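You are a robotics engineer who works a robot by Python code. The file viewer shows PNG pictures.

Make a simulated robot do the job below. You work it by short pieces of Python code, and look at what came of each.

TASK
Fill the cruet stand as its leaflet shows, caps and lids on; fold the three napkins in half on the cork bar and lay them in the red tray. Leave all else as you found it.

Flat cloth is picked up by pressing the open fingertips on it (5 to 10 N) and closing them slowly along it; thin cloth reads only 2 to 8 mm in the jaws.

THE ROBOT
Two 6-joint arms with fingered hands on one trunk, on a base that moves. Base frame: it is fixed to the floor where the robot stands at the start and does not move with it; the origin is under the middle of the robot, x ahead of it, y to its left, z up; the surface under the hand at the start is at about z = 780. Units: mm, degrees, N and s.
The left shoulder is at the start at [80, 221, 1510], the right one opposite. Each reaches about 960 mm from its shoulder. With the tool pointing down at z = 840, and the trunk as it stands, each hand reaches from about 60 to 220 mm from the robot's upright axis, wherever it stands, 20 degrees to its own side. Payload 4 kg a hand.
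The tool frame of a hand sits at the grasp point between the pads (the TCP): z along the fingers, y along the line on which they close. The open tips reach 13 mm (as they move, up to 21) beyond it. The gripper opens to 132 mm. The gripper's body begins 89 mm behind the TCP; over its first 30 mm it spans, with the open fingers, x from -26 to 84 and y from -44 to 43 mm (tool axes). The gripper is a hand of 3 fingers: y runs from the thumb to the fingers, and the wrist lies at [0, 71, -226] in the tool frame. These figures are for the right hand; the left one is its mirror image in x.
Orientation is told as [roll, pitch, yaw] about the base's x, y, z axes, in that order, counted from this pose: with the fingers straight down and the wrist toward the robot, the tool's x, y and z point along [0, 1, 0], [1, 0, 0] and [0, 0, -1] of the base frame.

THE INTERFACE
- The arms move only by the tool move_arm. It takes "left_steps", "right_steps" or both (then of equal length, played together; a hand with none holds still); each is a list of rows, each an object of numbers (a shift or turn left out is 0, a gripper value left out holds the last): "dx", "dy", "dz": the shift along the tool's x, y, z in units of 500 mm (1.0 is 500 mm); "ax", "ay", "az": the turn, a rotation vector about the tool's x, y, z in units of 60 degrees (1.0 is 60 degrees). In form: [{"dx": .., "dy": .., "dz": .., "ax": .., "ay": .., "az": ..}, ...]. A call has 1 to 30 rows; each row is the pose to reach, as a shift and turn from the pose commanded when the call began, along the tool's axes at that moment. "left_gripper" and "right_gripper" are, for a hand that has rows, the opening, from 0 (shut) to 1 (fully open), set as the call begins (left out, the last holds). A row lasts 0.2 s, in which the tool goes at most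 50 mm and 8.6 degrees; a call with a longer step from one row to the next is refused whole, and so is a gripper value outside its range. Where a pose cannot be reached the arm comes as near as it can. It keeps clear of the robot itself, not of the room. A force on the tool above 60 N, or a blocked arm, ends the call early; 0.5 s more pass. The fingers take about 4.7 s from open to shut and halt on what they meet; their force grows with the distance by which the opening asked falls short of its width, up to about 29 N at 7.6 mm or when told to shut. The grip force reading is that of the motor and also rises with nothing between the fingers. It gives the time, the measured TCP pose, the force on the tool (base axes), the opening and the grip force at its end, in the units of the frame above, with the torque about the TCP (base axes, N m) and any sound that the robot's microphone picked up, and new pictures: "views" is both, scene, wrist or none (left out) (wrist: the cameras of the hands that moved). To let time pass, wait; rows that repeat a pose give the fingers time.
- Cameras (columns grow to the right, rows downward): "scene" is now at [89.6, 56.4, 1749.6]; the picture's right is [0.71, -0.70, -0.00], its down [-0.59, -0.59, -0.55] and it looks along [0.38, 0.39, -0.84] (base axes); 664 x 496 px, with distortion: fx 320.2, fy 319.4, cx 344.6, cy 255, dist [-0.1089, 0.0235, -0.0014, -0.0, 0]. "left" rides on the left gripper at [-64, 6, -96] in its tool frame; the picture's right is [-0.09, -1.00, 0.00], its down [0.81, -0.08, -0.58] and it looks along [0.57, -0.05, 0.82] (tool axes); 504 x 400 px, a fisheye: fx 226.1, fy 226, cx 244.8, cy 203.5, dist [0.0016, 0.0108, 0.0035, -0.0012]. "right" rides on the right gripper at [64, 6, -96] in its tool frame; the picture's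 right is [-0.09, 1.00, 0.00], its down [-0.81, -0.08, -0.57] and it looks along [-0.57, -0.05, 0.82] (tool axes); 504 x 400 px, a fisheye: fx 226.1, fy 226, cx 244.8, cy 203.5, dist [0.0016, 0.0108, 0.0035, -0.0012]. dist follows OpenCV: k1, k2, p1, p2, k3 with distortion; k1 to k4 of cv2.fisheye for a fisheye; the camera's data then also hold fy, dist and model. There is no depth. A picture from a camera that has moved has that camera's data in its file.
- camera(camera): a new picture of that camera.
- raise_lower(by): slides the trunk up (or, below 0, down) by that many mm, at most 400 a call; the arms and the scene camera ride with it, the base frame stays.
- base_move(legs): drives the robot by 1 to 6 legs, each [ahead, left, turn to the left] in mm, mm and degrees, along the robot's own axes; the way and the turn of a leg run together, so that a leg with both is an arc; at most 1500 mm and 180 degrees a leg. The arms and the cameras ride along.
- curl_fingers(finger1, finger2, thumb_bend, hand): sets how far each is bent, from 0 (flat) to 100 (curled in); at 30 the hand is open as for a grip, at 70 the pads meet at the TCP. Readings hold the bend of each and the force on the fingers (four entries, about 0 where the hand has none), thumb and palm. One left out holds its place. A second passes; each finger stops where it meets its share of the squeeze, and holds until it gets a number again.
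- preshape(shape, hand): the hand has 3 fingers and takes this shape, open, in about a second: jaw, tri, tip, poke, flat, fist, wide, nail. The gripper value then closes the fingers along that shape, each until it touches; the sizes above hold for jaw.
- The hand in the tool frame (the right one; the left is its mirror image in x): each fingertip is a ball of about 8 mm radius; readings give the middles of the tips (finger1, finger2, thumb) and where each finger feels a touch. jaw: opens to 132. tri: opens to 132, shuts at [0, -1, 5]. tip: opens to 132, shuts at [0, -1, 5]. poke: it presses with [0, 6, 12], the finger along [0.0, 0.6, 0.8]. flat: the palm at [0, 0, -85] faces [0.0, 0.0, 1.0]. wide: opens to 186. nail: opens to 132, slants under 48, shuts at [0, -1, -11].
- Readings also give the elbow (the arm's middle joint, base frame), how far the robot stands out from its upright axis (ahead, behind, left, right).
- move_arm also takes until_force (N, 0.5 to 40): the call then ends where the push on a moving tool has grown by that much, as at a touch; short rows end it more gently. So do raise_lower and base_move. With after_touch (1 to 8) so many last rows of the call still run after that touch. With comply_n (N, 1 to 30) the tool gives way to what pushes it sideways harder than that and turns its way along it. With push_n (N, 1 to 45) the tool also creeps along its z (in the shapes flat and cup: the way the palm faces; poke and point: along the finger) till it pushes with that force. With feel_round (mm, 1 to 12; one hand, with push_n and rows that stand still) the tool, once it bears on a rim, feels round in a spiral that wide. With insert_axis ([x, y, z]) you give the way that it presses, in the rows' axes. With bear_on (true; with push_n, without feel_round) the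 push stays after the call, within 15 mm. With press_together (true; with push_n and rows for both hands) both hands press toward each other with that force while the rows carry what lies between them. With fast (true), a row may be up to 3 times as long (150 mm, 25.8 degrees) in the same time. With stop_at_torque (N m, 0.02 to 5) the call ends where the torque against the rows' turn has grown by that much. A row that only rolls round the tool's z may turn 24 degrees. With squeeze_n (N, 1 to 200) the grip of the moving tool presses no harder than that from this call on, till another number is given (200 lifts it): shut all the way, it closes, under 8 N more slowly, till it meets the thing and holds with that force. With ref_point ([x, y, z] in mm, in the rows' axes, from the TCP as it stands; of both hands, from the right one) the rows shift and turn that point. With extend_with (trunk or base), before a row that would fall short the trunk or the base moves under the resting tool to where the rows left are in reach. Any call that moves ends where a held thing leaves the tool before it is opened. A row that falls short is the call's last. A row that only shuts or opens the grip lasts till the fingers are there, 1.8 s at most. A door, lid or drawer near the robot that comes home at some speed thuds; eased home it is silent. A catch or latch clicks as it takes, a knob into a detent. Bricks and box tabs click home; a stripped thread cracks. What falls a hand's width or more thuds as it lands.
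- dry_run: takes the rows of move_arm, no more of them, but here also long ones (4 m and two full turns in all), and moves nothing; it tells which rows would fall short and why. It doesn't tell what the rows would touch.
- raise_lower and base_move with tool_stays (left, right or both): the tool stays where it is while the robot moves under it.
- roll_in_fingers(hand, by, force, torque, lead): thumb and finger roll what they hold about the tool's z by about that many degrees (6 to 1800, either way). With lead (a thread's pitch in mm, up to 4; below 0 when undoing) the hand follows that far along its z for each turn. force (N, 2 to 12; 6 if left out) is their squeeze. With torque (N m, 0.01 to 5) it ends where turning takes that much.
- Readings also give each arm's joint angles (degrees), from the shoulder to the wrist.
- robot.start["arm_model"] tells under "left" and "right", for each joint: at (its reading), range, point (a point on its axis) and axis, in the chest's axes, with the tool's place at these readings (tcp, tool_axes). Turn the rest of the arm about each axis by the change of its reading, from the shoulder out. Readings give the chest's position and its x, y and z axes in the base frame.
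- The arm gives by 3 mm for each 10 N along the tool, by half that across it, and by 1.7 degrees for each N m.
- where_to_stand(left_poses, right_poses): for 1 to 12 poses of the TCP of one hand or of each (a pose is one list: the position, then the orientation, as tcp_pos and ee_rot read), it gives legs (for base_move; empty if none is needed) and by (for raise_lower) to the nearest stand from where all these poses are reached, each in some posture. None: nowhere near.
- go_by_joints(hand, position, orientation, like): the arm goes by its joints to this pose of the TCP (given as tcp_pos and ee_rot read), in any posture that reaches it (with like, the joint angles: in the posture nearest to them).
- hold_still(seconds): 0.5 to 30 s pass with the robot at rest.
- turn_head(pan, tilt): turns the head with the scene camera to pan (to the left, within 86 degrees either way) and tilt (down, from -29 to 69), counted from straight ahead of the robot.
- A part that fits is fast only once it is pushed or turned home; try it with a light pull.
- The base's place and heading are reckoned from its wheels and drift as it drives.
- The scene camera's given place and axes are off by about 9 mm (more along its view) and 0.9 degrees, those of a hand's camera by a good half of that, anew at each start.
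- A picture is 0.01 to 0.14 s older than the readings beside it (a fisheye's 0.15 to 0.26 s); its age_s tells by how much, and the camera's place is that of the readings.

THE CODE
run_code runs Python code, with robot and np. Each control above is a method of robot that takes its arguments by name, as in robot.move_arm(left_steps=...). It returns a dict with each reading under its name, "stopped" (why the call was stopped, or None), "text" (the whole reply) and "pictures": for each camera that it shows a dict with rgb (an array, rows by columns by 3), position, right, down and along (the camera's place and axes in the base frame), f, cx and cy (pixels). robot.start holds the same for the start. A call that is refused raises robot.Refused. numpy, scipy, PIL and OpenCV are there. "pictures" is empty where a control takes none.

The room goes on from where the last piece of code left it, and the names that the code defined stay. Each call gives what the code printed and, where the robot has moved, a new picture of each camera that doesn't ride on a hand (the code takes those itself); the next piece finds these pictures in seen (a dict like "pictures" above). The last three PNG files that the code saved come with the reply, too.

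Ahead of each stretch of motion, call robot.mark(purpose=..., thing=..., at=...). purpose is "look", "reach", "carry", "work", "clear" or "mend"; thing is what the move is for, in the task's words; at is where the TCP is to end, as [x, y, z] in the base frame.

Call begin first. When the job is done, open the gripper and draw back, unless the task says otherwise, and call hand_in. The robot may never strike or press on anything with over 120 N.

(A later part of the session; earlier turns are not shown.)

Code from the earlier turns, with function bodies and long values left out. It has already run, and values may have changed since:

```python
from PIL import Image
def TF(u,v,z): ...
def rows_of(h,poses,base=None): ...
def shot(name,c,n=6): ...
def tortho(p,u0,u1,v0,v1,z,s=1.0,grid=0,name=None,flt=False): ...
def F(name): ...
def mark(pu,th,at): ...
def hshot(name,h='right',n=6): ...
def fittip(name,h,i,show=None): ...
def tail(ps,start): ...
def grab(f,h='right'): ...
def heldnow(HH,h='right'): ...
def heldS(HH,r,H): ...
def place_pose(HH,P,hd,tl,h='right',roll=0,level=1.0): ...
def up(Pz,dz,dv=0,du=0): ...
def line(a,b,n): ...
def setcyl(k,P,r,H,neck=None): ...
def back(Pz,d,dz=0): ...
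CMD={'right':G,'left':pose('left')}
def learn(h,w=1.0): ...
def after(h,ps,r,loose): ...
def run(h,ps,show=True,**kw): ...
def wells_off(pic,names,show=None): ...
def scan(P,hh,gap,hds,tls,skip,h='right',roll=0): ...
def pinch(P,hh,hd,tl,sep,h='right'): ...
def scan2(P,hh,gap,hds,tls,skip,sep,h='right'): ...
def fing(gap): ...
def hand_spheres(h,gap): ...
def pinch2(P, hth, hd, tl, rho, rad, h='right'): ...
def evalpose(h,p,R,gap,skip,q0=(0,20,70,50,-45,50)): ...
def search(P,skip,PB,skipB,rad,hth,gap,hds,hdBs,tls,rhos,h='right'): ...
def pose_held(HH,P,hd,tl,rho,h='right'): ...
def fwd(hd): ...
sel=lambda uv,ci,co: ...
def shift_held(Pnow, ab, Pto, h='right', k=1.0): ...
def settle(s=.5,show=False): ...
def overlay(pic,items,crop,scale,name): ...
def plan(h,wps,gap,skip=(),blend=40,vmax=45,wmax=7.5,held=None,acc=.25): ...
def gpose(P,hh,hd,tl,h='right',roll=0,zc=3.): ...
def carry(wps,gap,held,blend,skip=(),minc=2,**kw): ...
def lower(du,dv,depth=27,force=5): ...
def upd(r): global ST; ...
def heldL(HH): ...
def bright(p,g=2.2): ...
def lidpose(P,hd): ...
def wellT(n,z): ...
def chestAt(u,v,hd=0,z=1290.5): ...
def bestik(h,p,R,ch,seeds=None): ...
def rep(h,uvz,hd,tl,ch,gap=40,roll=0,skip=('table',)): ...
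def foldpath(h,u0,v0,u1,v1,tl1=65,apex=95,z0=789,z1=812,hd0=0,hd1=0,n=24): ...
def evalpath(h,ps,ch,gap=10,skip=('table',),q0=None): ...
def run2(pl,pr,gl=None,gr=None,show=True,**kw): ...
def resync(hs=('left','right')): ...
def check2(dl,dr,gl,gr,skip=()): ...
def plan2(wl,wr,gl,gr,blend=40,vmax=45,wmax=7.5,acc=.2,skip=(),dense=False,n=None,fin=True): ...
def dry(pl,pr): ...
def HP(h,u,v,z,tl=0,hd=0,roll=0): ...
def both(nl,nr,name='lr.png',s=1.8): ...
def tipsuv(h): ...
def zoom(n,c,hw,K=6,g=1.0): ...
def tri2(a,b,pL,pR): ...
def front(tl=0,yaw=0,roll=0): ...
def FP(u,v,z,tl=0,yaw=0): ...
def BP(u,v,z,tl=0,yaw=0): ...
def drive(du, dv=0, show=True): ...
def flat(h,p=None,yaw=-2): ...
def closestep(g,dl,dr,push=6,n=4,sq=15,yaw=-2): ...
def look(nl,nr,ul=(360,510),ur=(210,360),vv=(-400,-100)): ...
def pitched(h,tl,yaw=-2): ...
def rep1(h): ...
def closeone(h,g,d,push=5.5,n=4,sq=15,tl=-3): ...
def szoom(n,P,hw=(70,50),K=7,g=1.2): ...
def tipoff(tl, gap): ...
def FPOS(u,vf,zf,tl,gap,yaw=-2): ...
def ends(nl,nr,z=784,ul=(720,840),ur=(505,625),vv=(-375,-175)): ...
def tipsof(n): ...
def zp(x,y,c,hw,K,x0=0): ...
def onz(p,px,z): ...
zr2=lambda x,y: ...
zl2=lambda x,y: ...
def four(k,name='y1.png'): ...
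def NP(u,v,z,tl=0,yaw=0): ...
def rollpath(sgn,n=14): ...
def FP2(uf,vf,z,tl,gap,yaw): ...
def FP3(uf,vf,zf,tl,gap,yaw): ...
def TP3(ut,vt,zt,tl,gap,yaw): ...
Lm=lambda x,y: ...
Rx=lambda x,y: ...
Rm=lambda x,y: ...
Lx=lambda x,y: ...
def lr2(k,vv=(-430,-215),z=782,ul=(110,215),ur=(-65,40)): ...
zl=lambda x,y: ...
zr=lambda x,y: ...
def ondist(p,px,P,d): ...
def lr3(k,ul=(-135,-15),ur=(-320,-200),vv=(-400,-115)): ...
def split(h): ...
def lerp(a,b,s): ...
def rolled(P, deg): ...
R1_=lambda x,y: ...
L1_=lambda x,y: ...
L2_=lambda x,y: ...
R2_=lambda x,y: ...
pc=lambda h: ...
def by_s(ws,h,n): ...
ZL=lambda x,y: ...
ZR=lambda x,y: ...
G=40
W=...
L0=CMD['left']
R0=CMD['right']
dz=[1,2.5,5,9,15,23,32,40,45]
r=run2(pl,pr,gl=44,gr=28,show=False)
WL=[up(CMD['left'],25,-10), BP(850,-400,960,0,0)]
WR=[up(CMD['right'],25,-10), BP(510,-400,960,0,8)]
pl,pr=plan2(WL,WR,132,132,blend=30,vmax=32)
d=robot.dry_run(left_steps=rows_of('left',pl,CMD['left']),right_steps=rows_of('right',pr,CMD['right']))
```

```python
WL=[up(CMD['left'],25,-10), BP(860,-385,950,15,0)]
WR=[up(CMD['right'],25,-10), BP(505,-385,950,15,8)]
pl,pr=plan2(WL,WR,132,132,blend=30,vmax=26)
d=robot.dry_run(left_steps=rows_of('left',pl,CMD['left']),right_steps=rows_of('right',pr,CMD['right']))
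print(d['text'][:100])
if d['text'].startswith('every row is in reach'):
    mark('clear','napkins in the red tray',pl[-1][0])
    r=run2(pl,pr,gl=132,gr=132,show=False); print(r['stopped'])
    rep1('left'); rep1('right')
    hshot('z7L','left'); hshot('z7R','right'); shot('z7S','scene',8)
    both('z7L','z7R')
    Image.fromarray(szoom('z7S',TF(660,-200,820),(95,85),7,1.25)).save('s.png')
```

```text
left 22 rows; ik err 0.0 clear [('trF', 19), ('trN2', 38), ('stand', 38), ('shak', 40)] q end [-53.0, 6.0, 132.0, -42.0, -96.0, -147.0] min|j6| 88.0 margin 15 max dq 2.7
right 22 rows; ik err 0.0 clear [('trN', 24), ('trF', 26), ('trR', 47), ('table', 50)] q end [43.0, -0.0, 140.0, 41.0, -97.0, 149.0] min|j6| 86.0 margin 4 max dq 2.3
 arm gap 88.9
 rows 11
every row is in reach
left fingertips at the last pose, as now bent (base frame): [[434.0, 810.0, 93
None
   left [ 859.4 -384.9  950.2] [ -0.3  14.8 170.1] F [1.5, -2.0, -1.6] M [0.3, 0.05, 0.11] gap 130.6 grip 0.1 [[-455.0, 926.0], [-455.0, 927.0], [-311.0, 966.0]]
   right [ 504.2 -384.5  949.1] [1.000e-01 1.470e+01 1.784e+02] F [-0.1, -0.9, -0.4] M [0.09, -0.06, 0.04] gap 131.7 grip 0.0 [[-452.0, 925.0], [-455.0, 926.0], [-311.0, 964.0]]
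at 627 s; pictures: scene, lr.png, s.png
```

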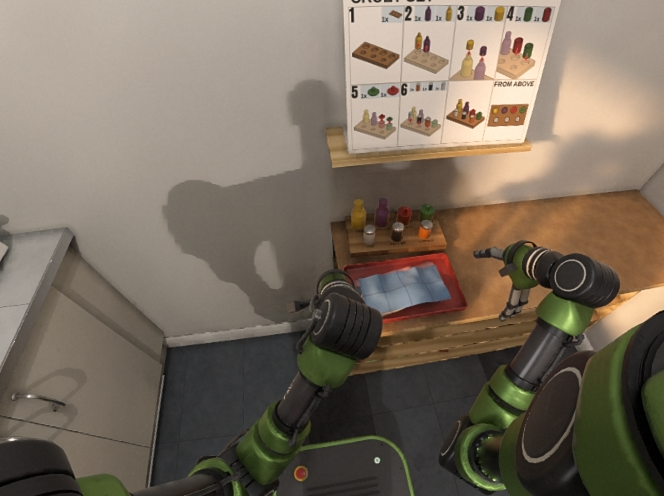

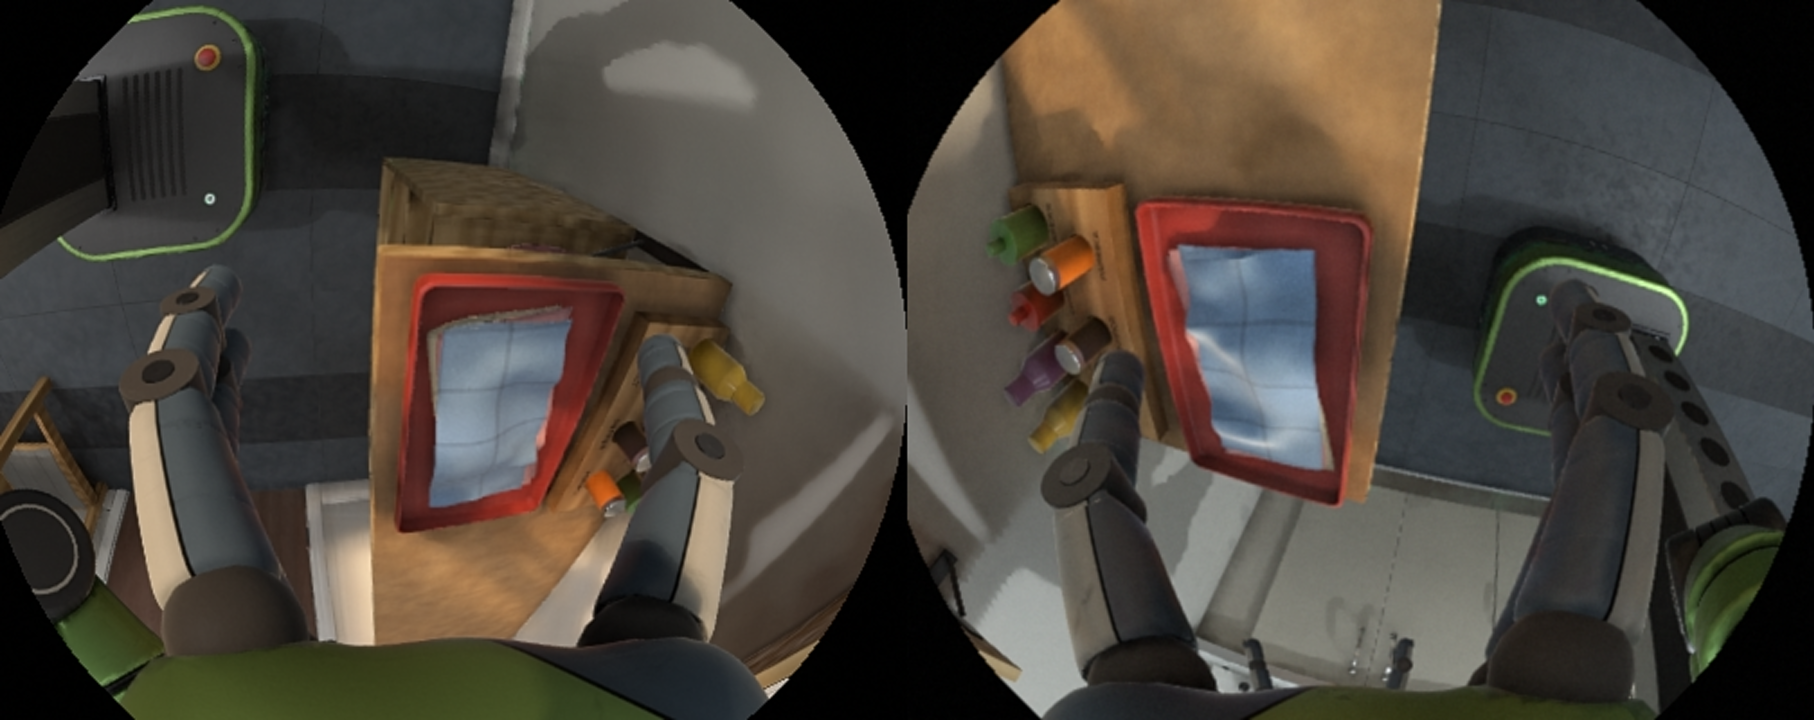

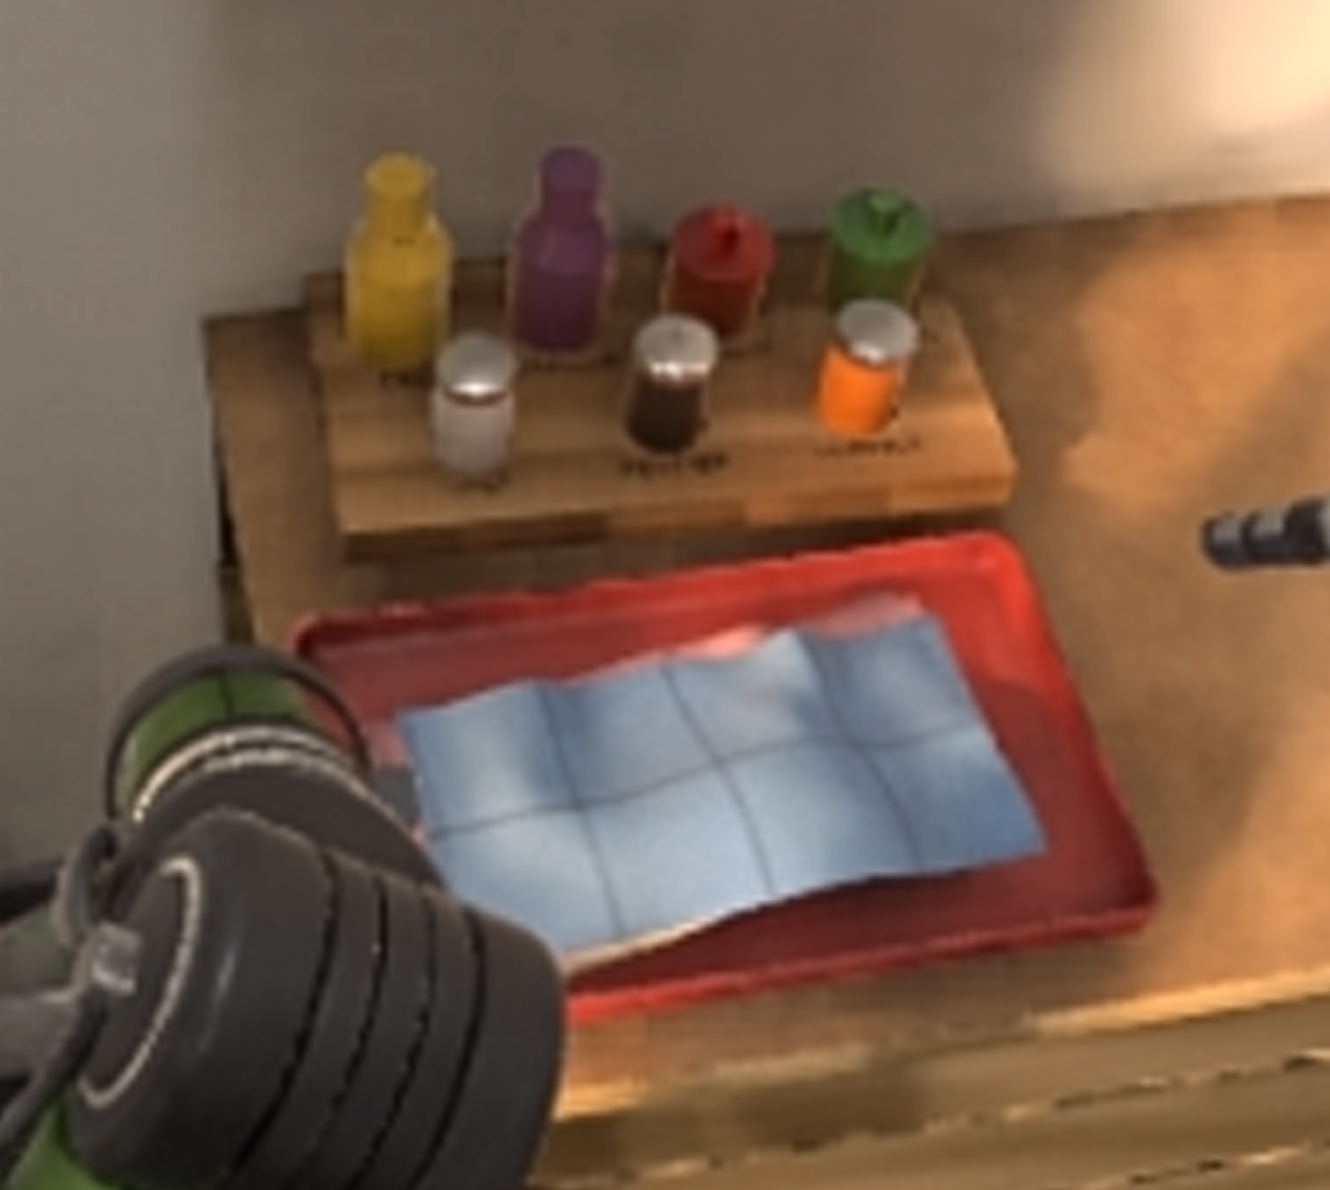

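```python
A=np.vstack([tortho(F('z7L'),490,830,-375,-165,795,4,25),tortho(F('z7R'),490,830,-375,-165,795,4,25)])
Image.fromarray(np.clip(A*1.25,0,255).astype(np.uint8)).save('o1.png')
Image.fromarray(np.hstack([zoom('z7L',(280,220),(70,80),6,1.4),zoom('z7R',(190,195),(70,80),6,1.4)])).save('a.png')
Image.fromarray(zoom('z7S',(445,78),(115,78),6,1.0)).save('s.png')
```

```text
at 627 s; pictures: o1.png, a.png, s.png
```

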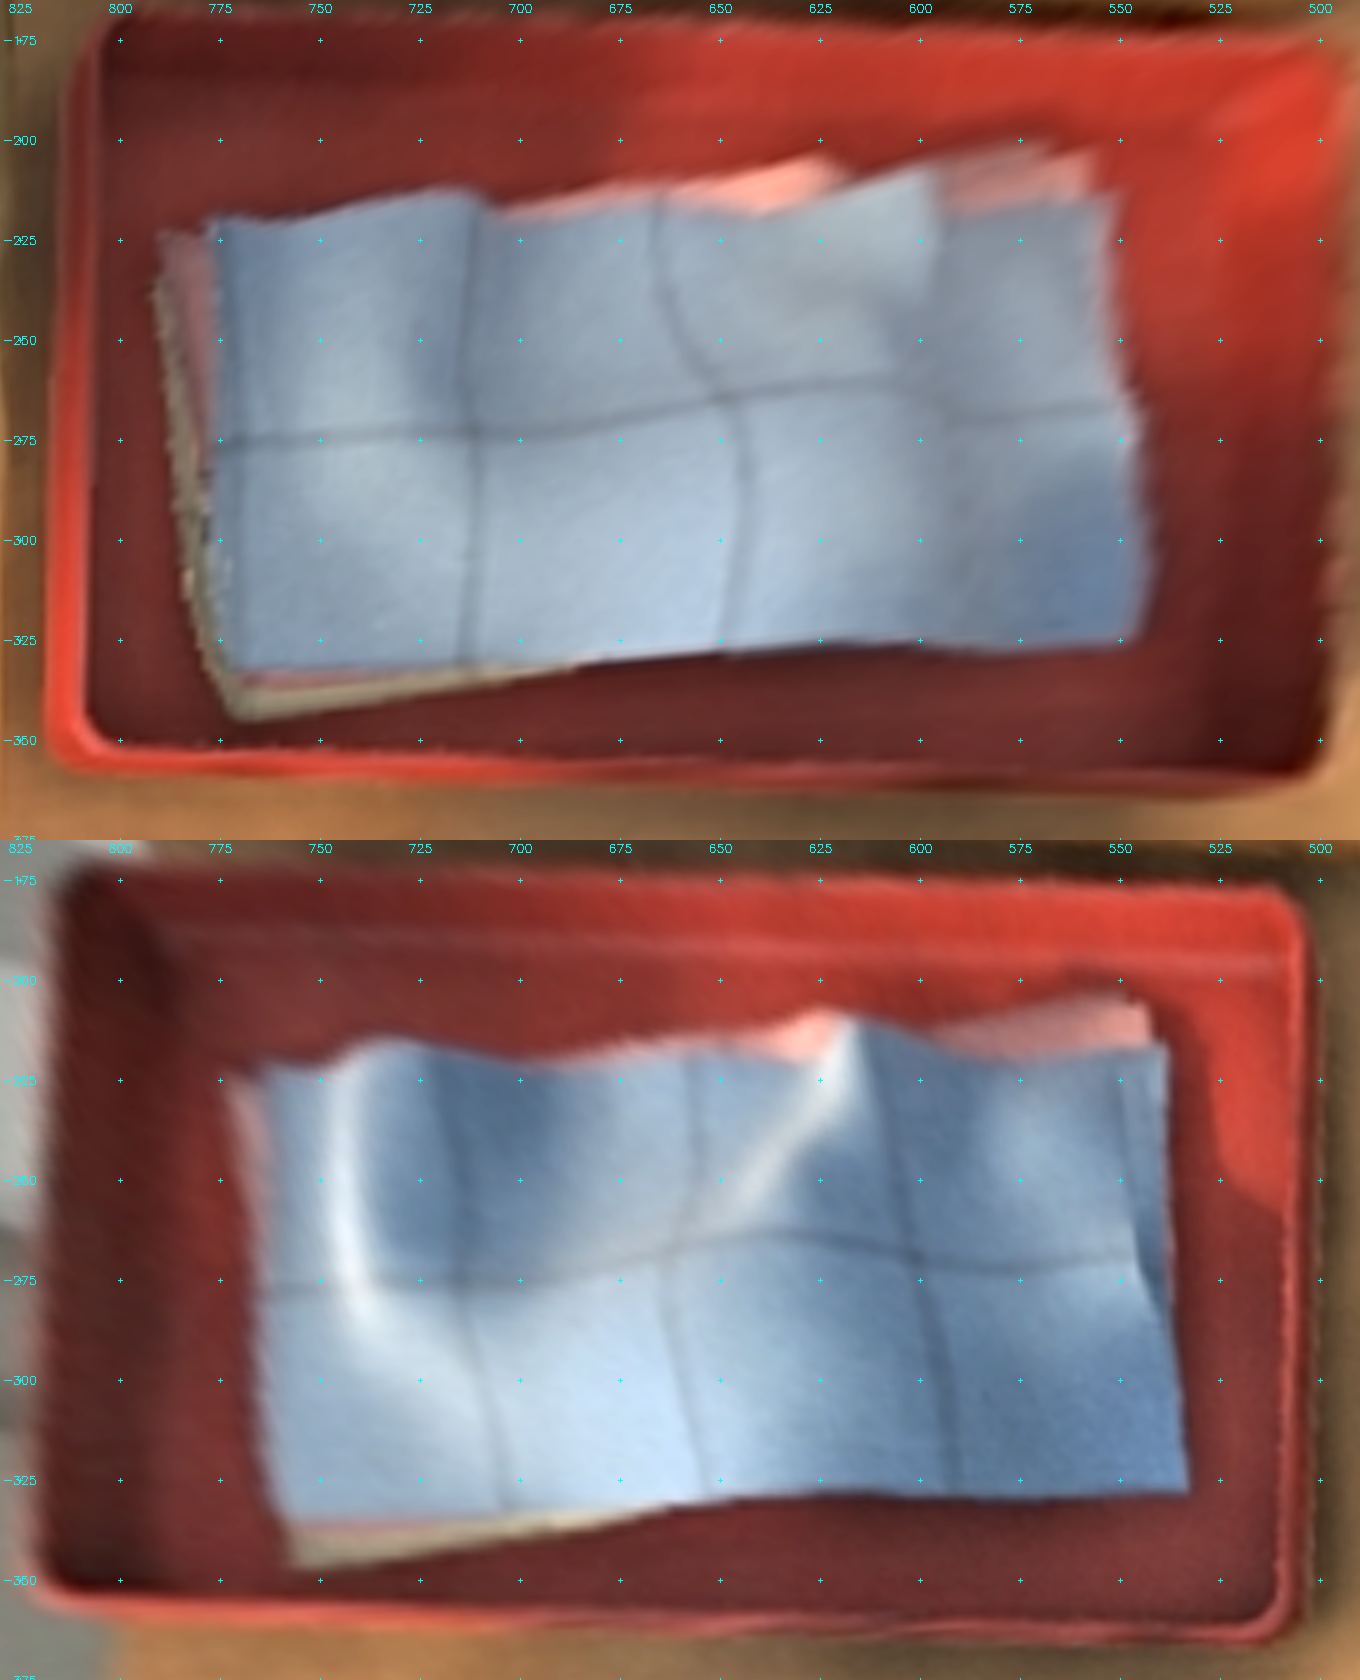

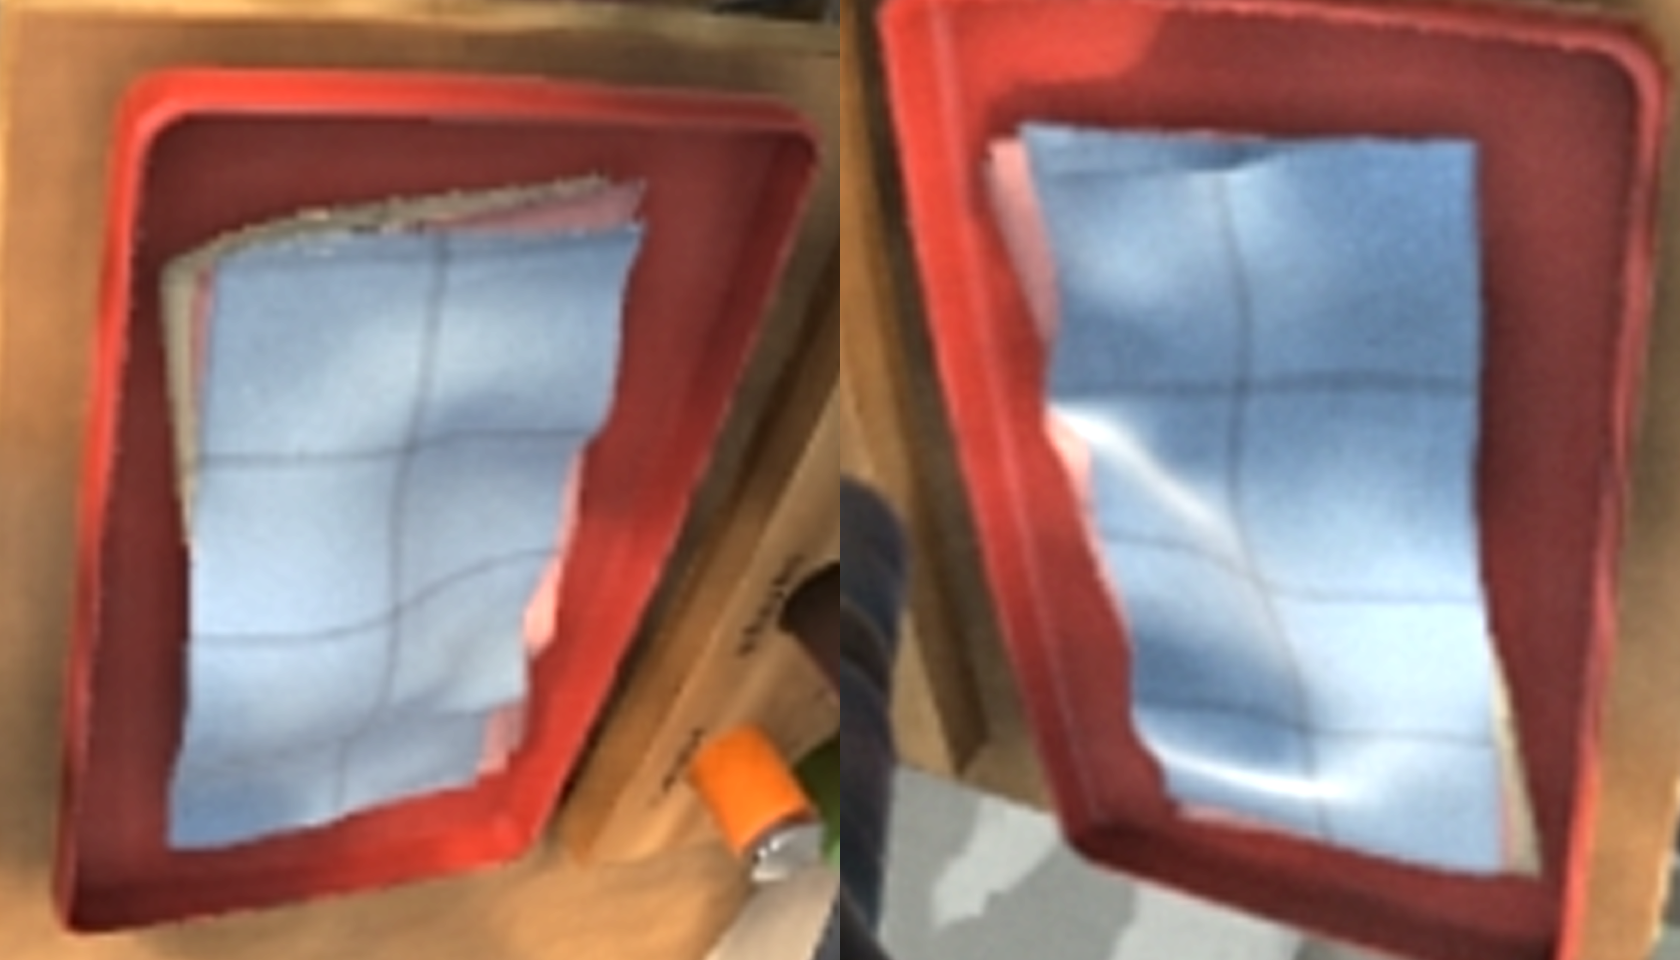

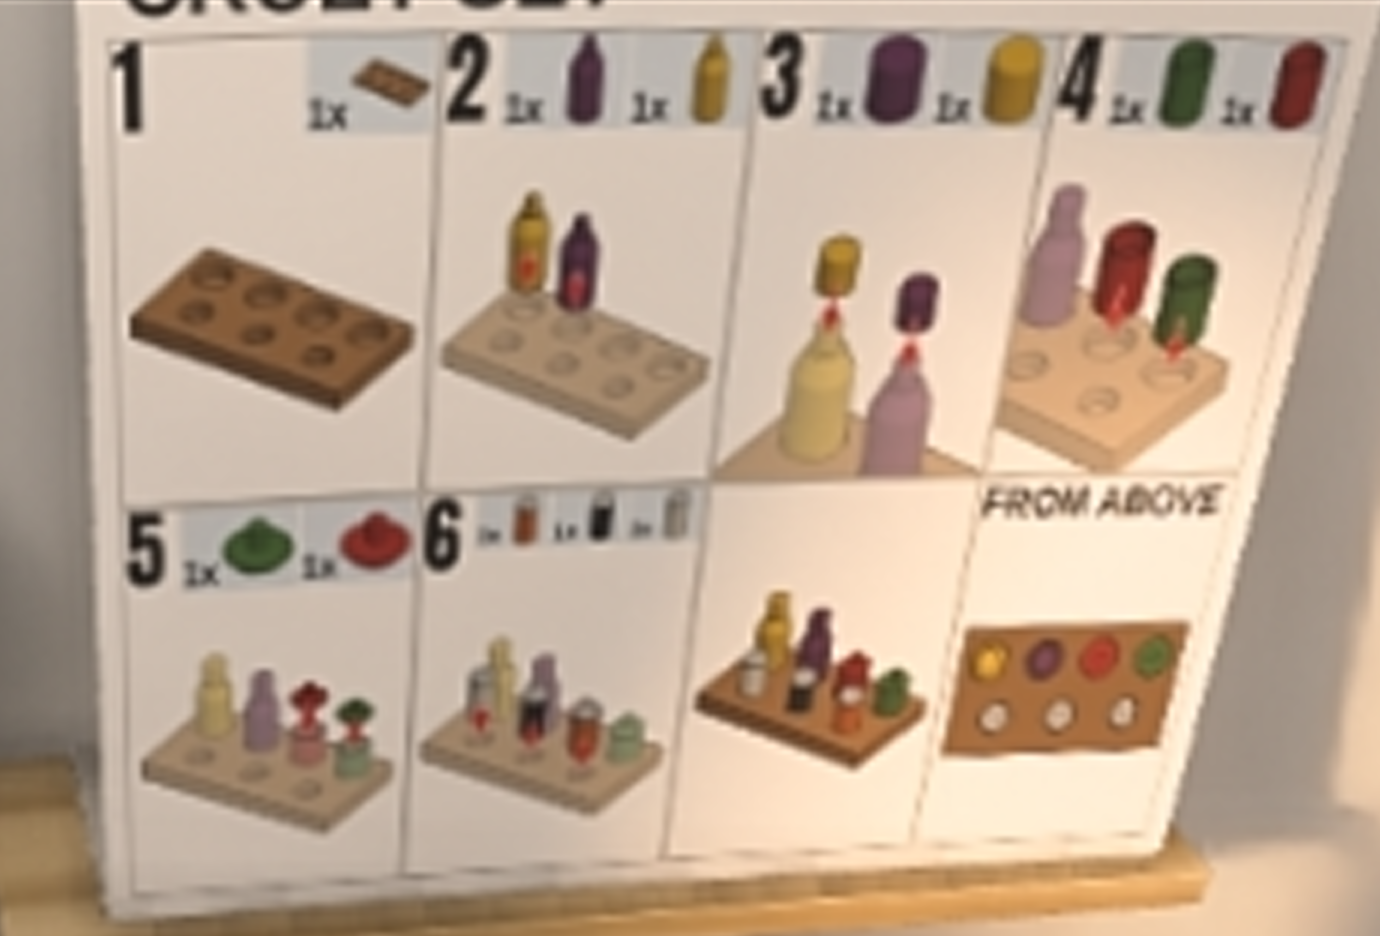

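Request:
hand_in()

```text
Handed in.
```

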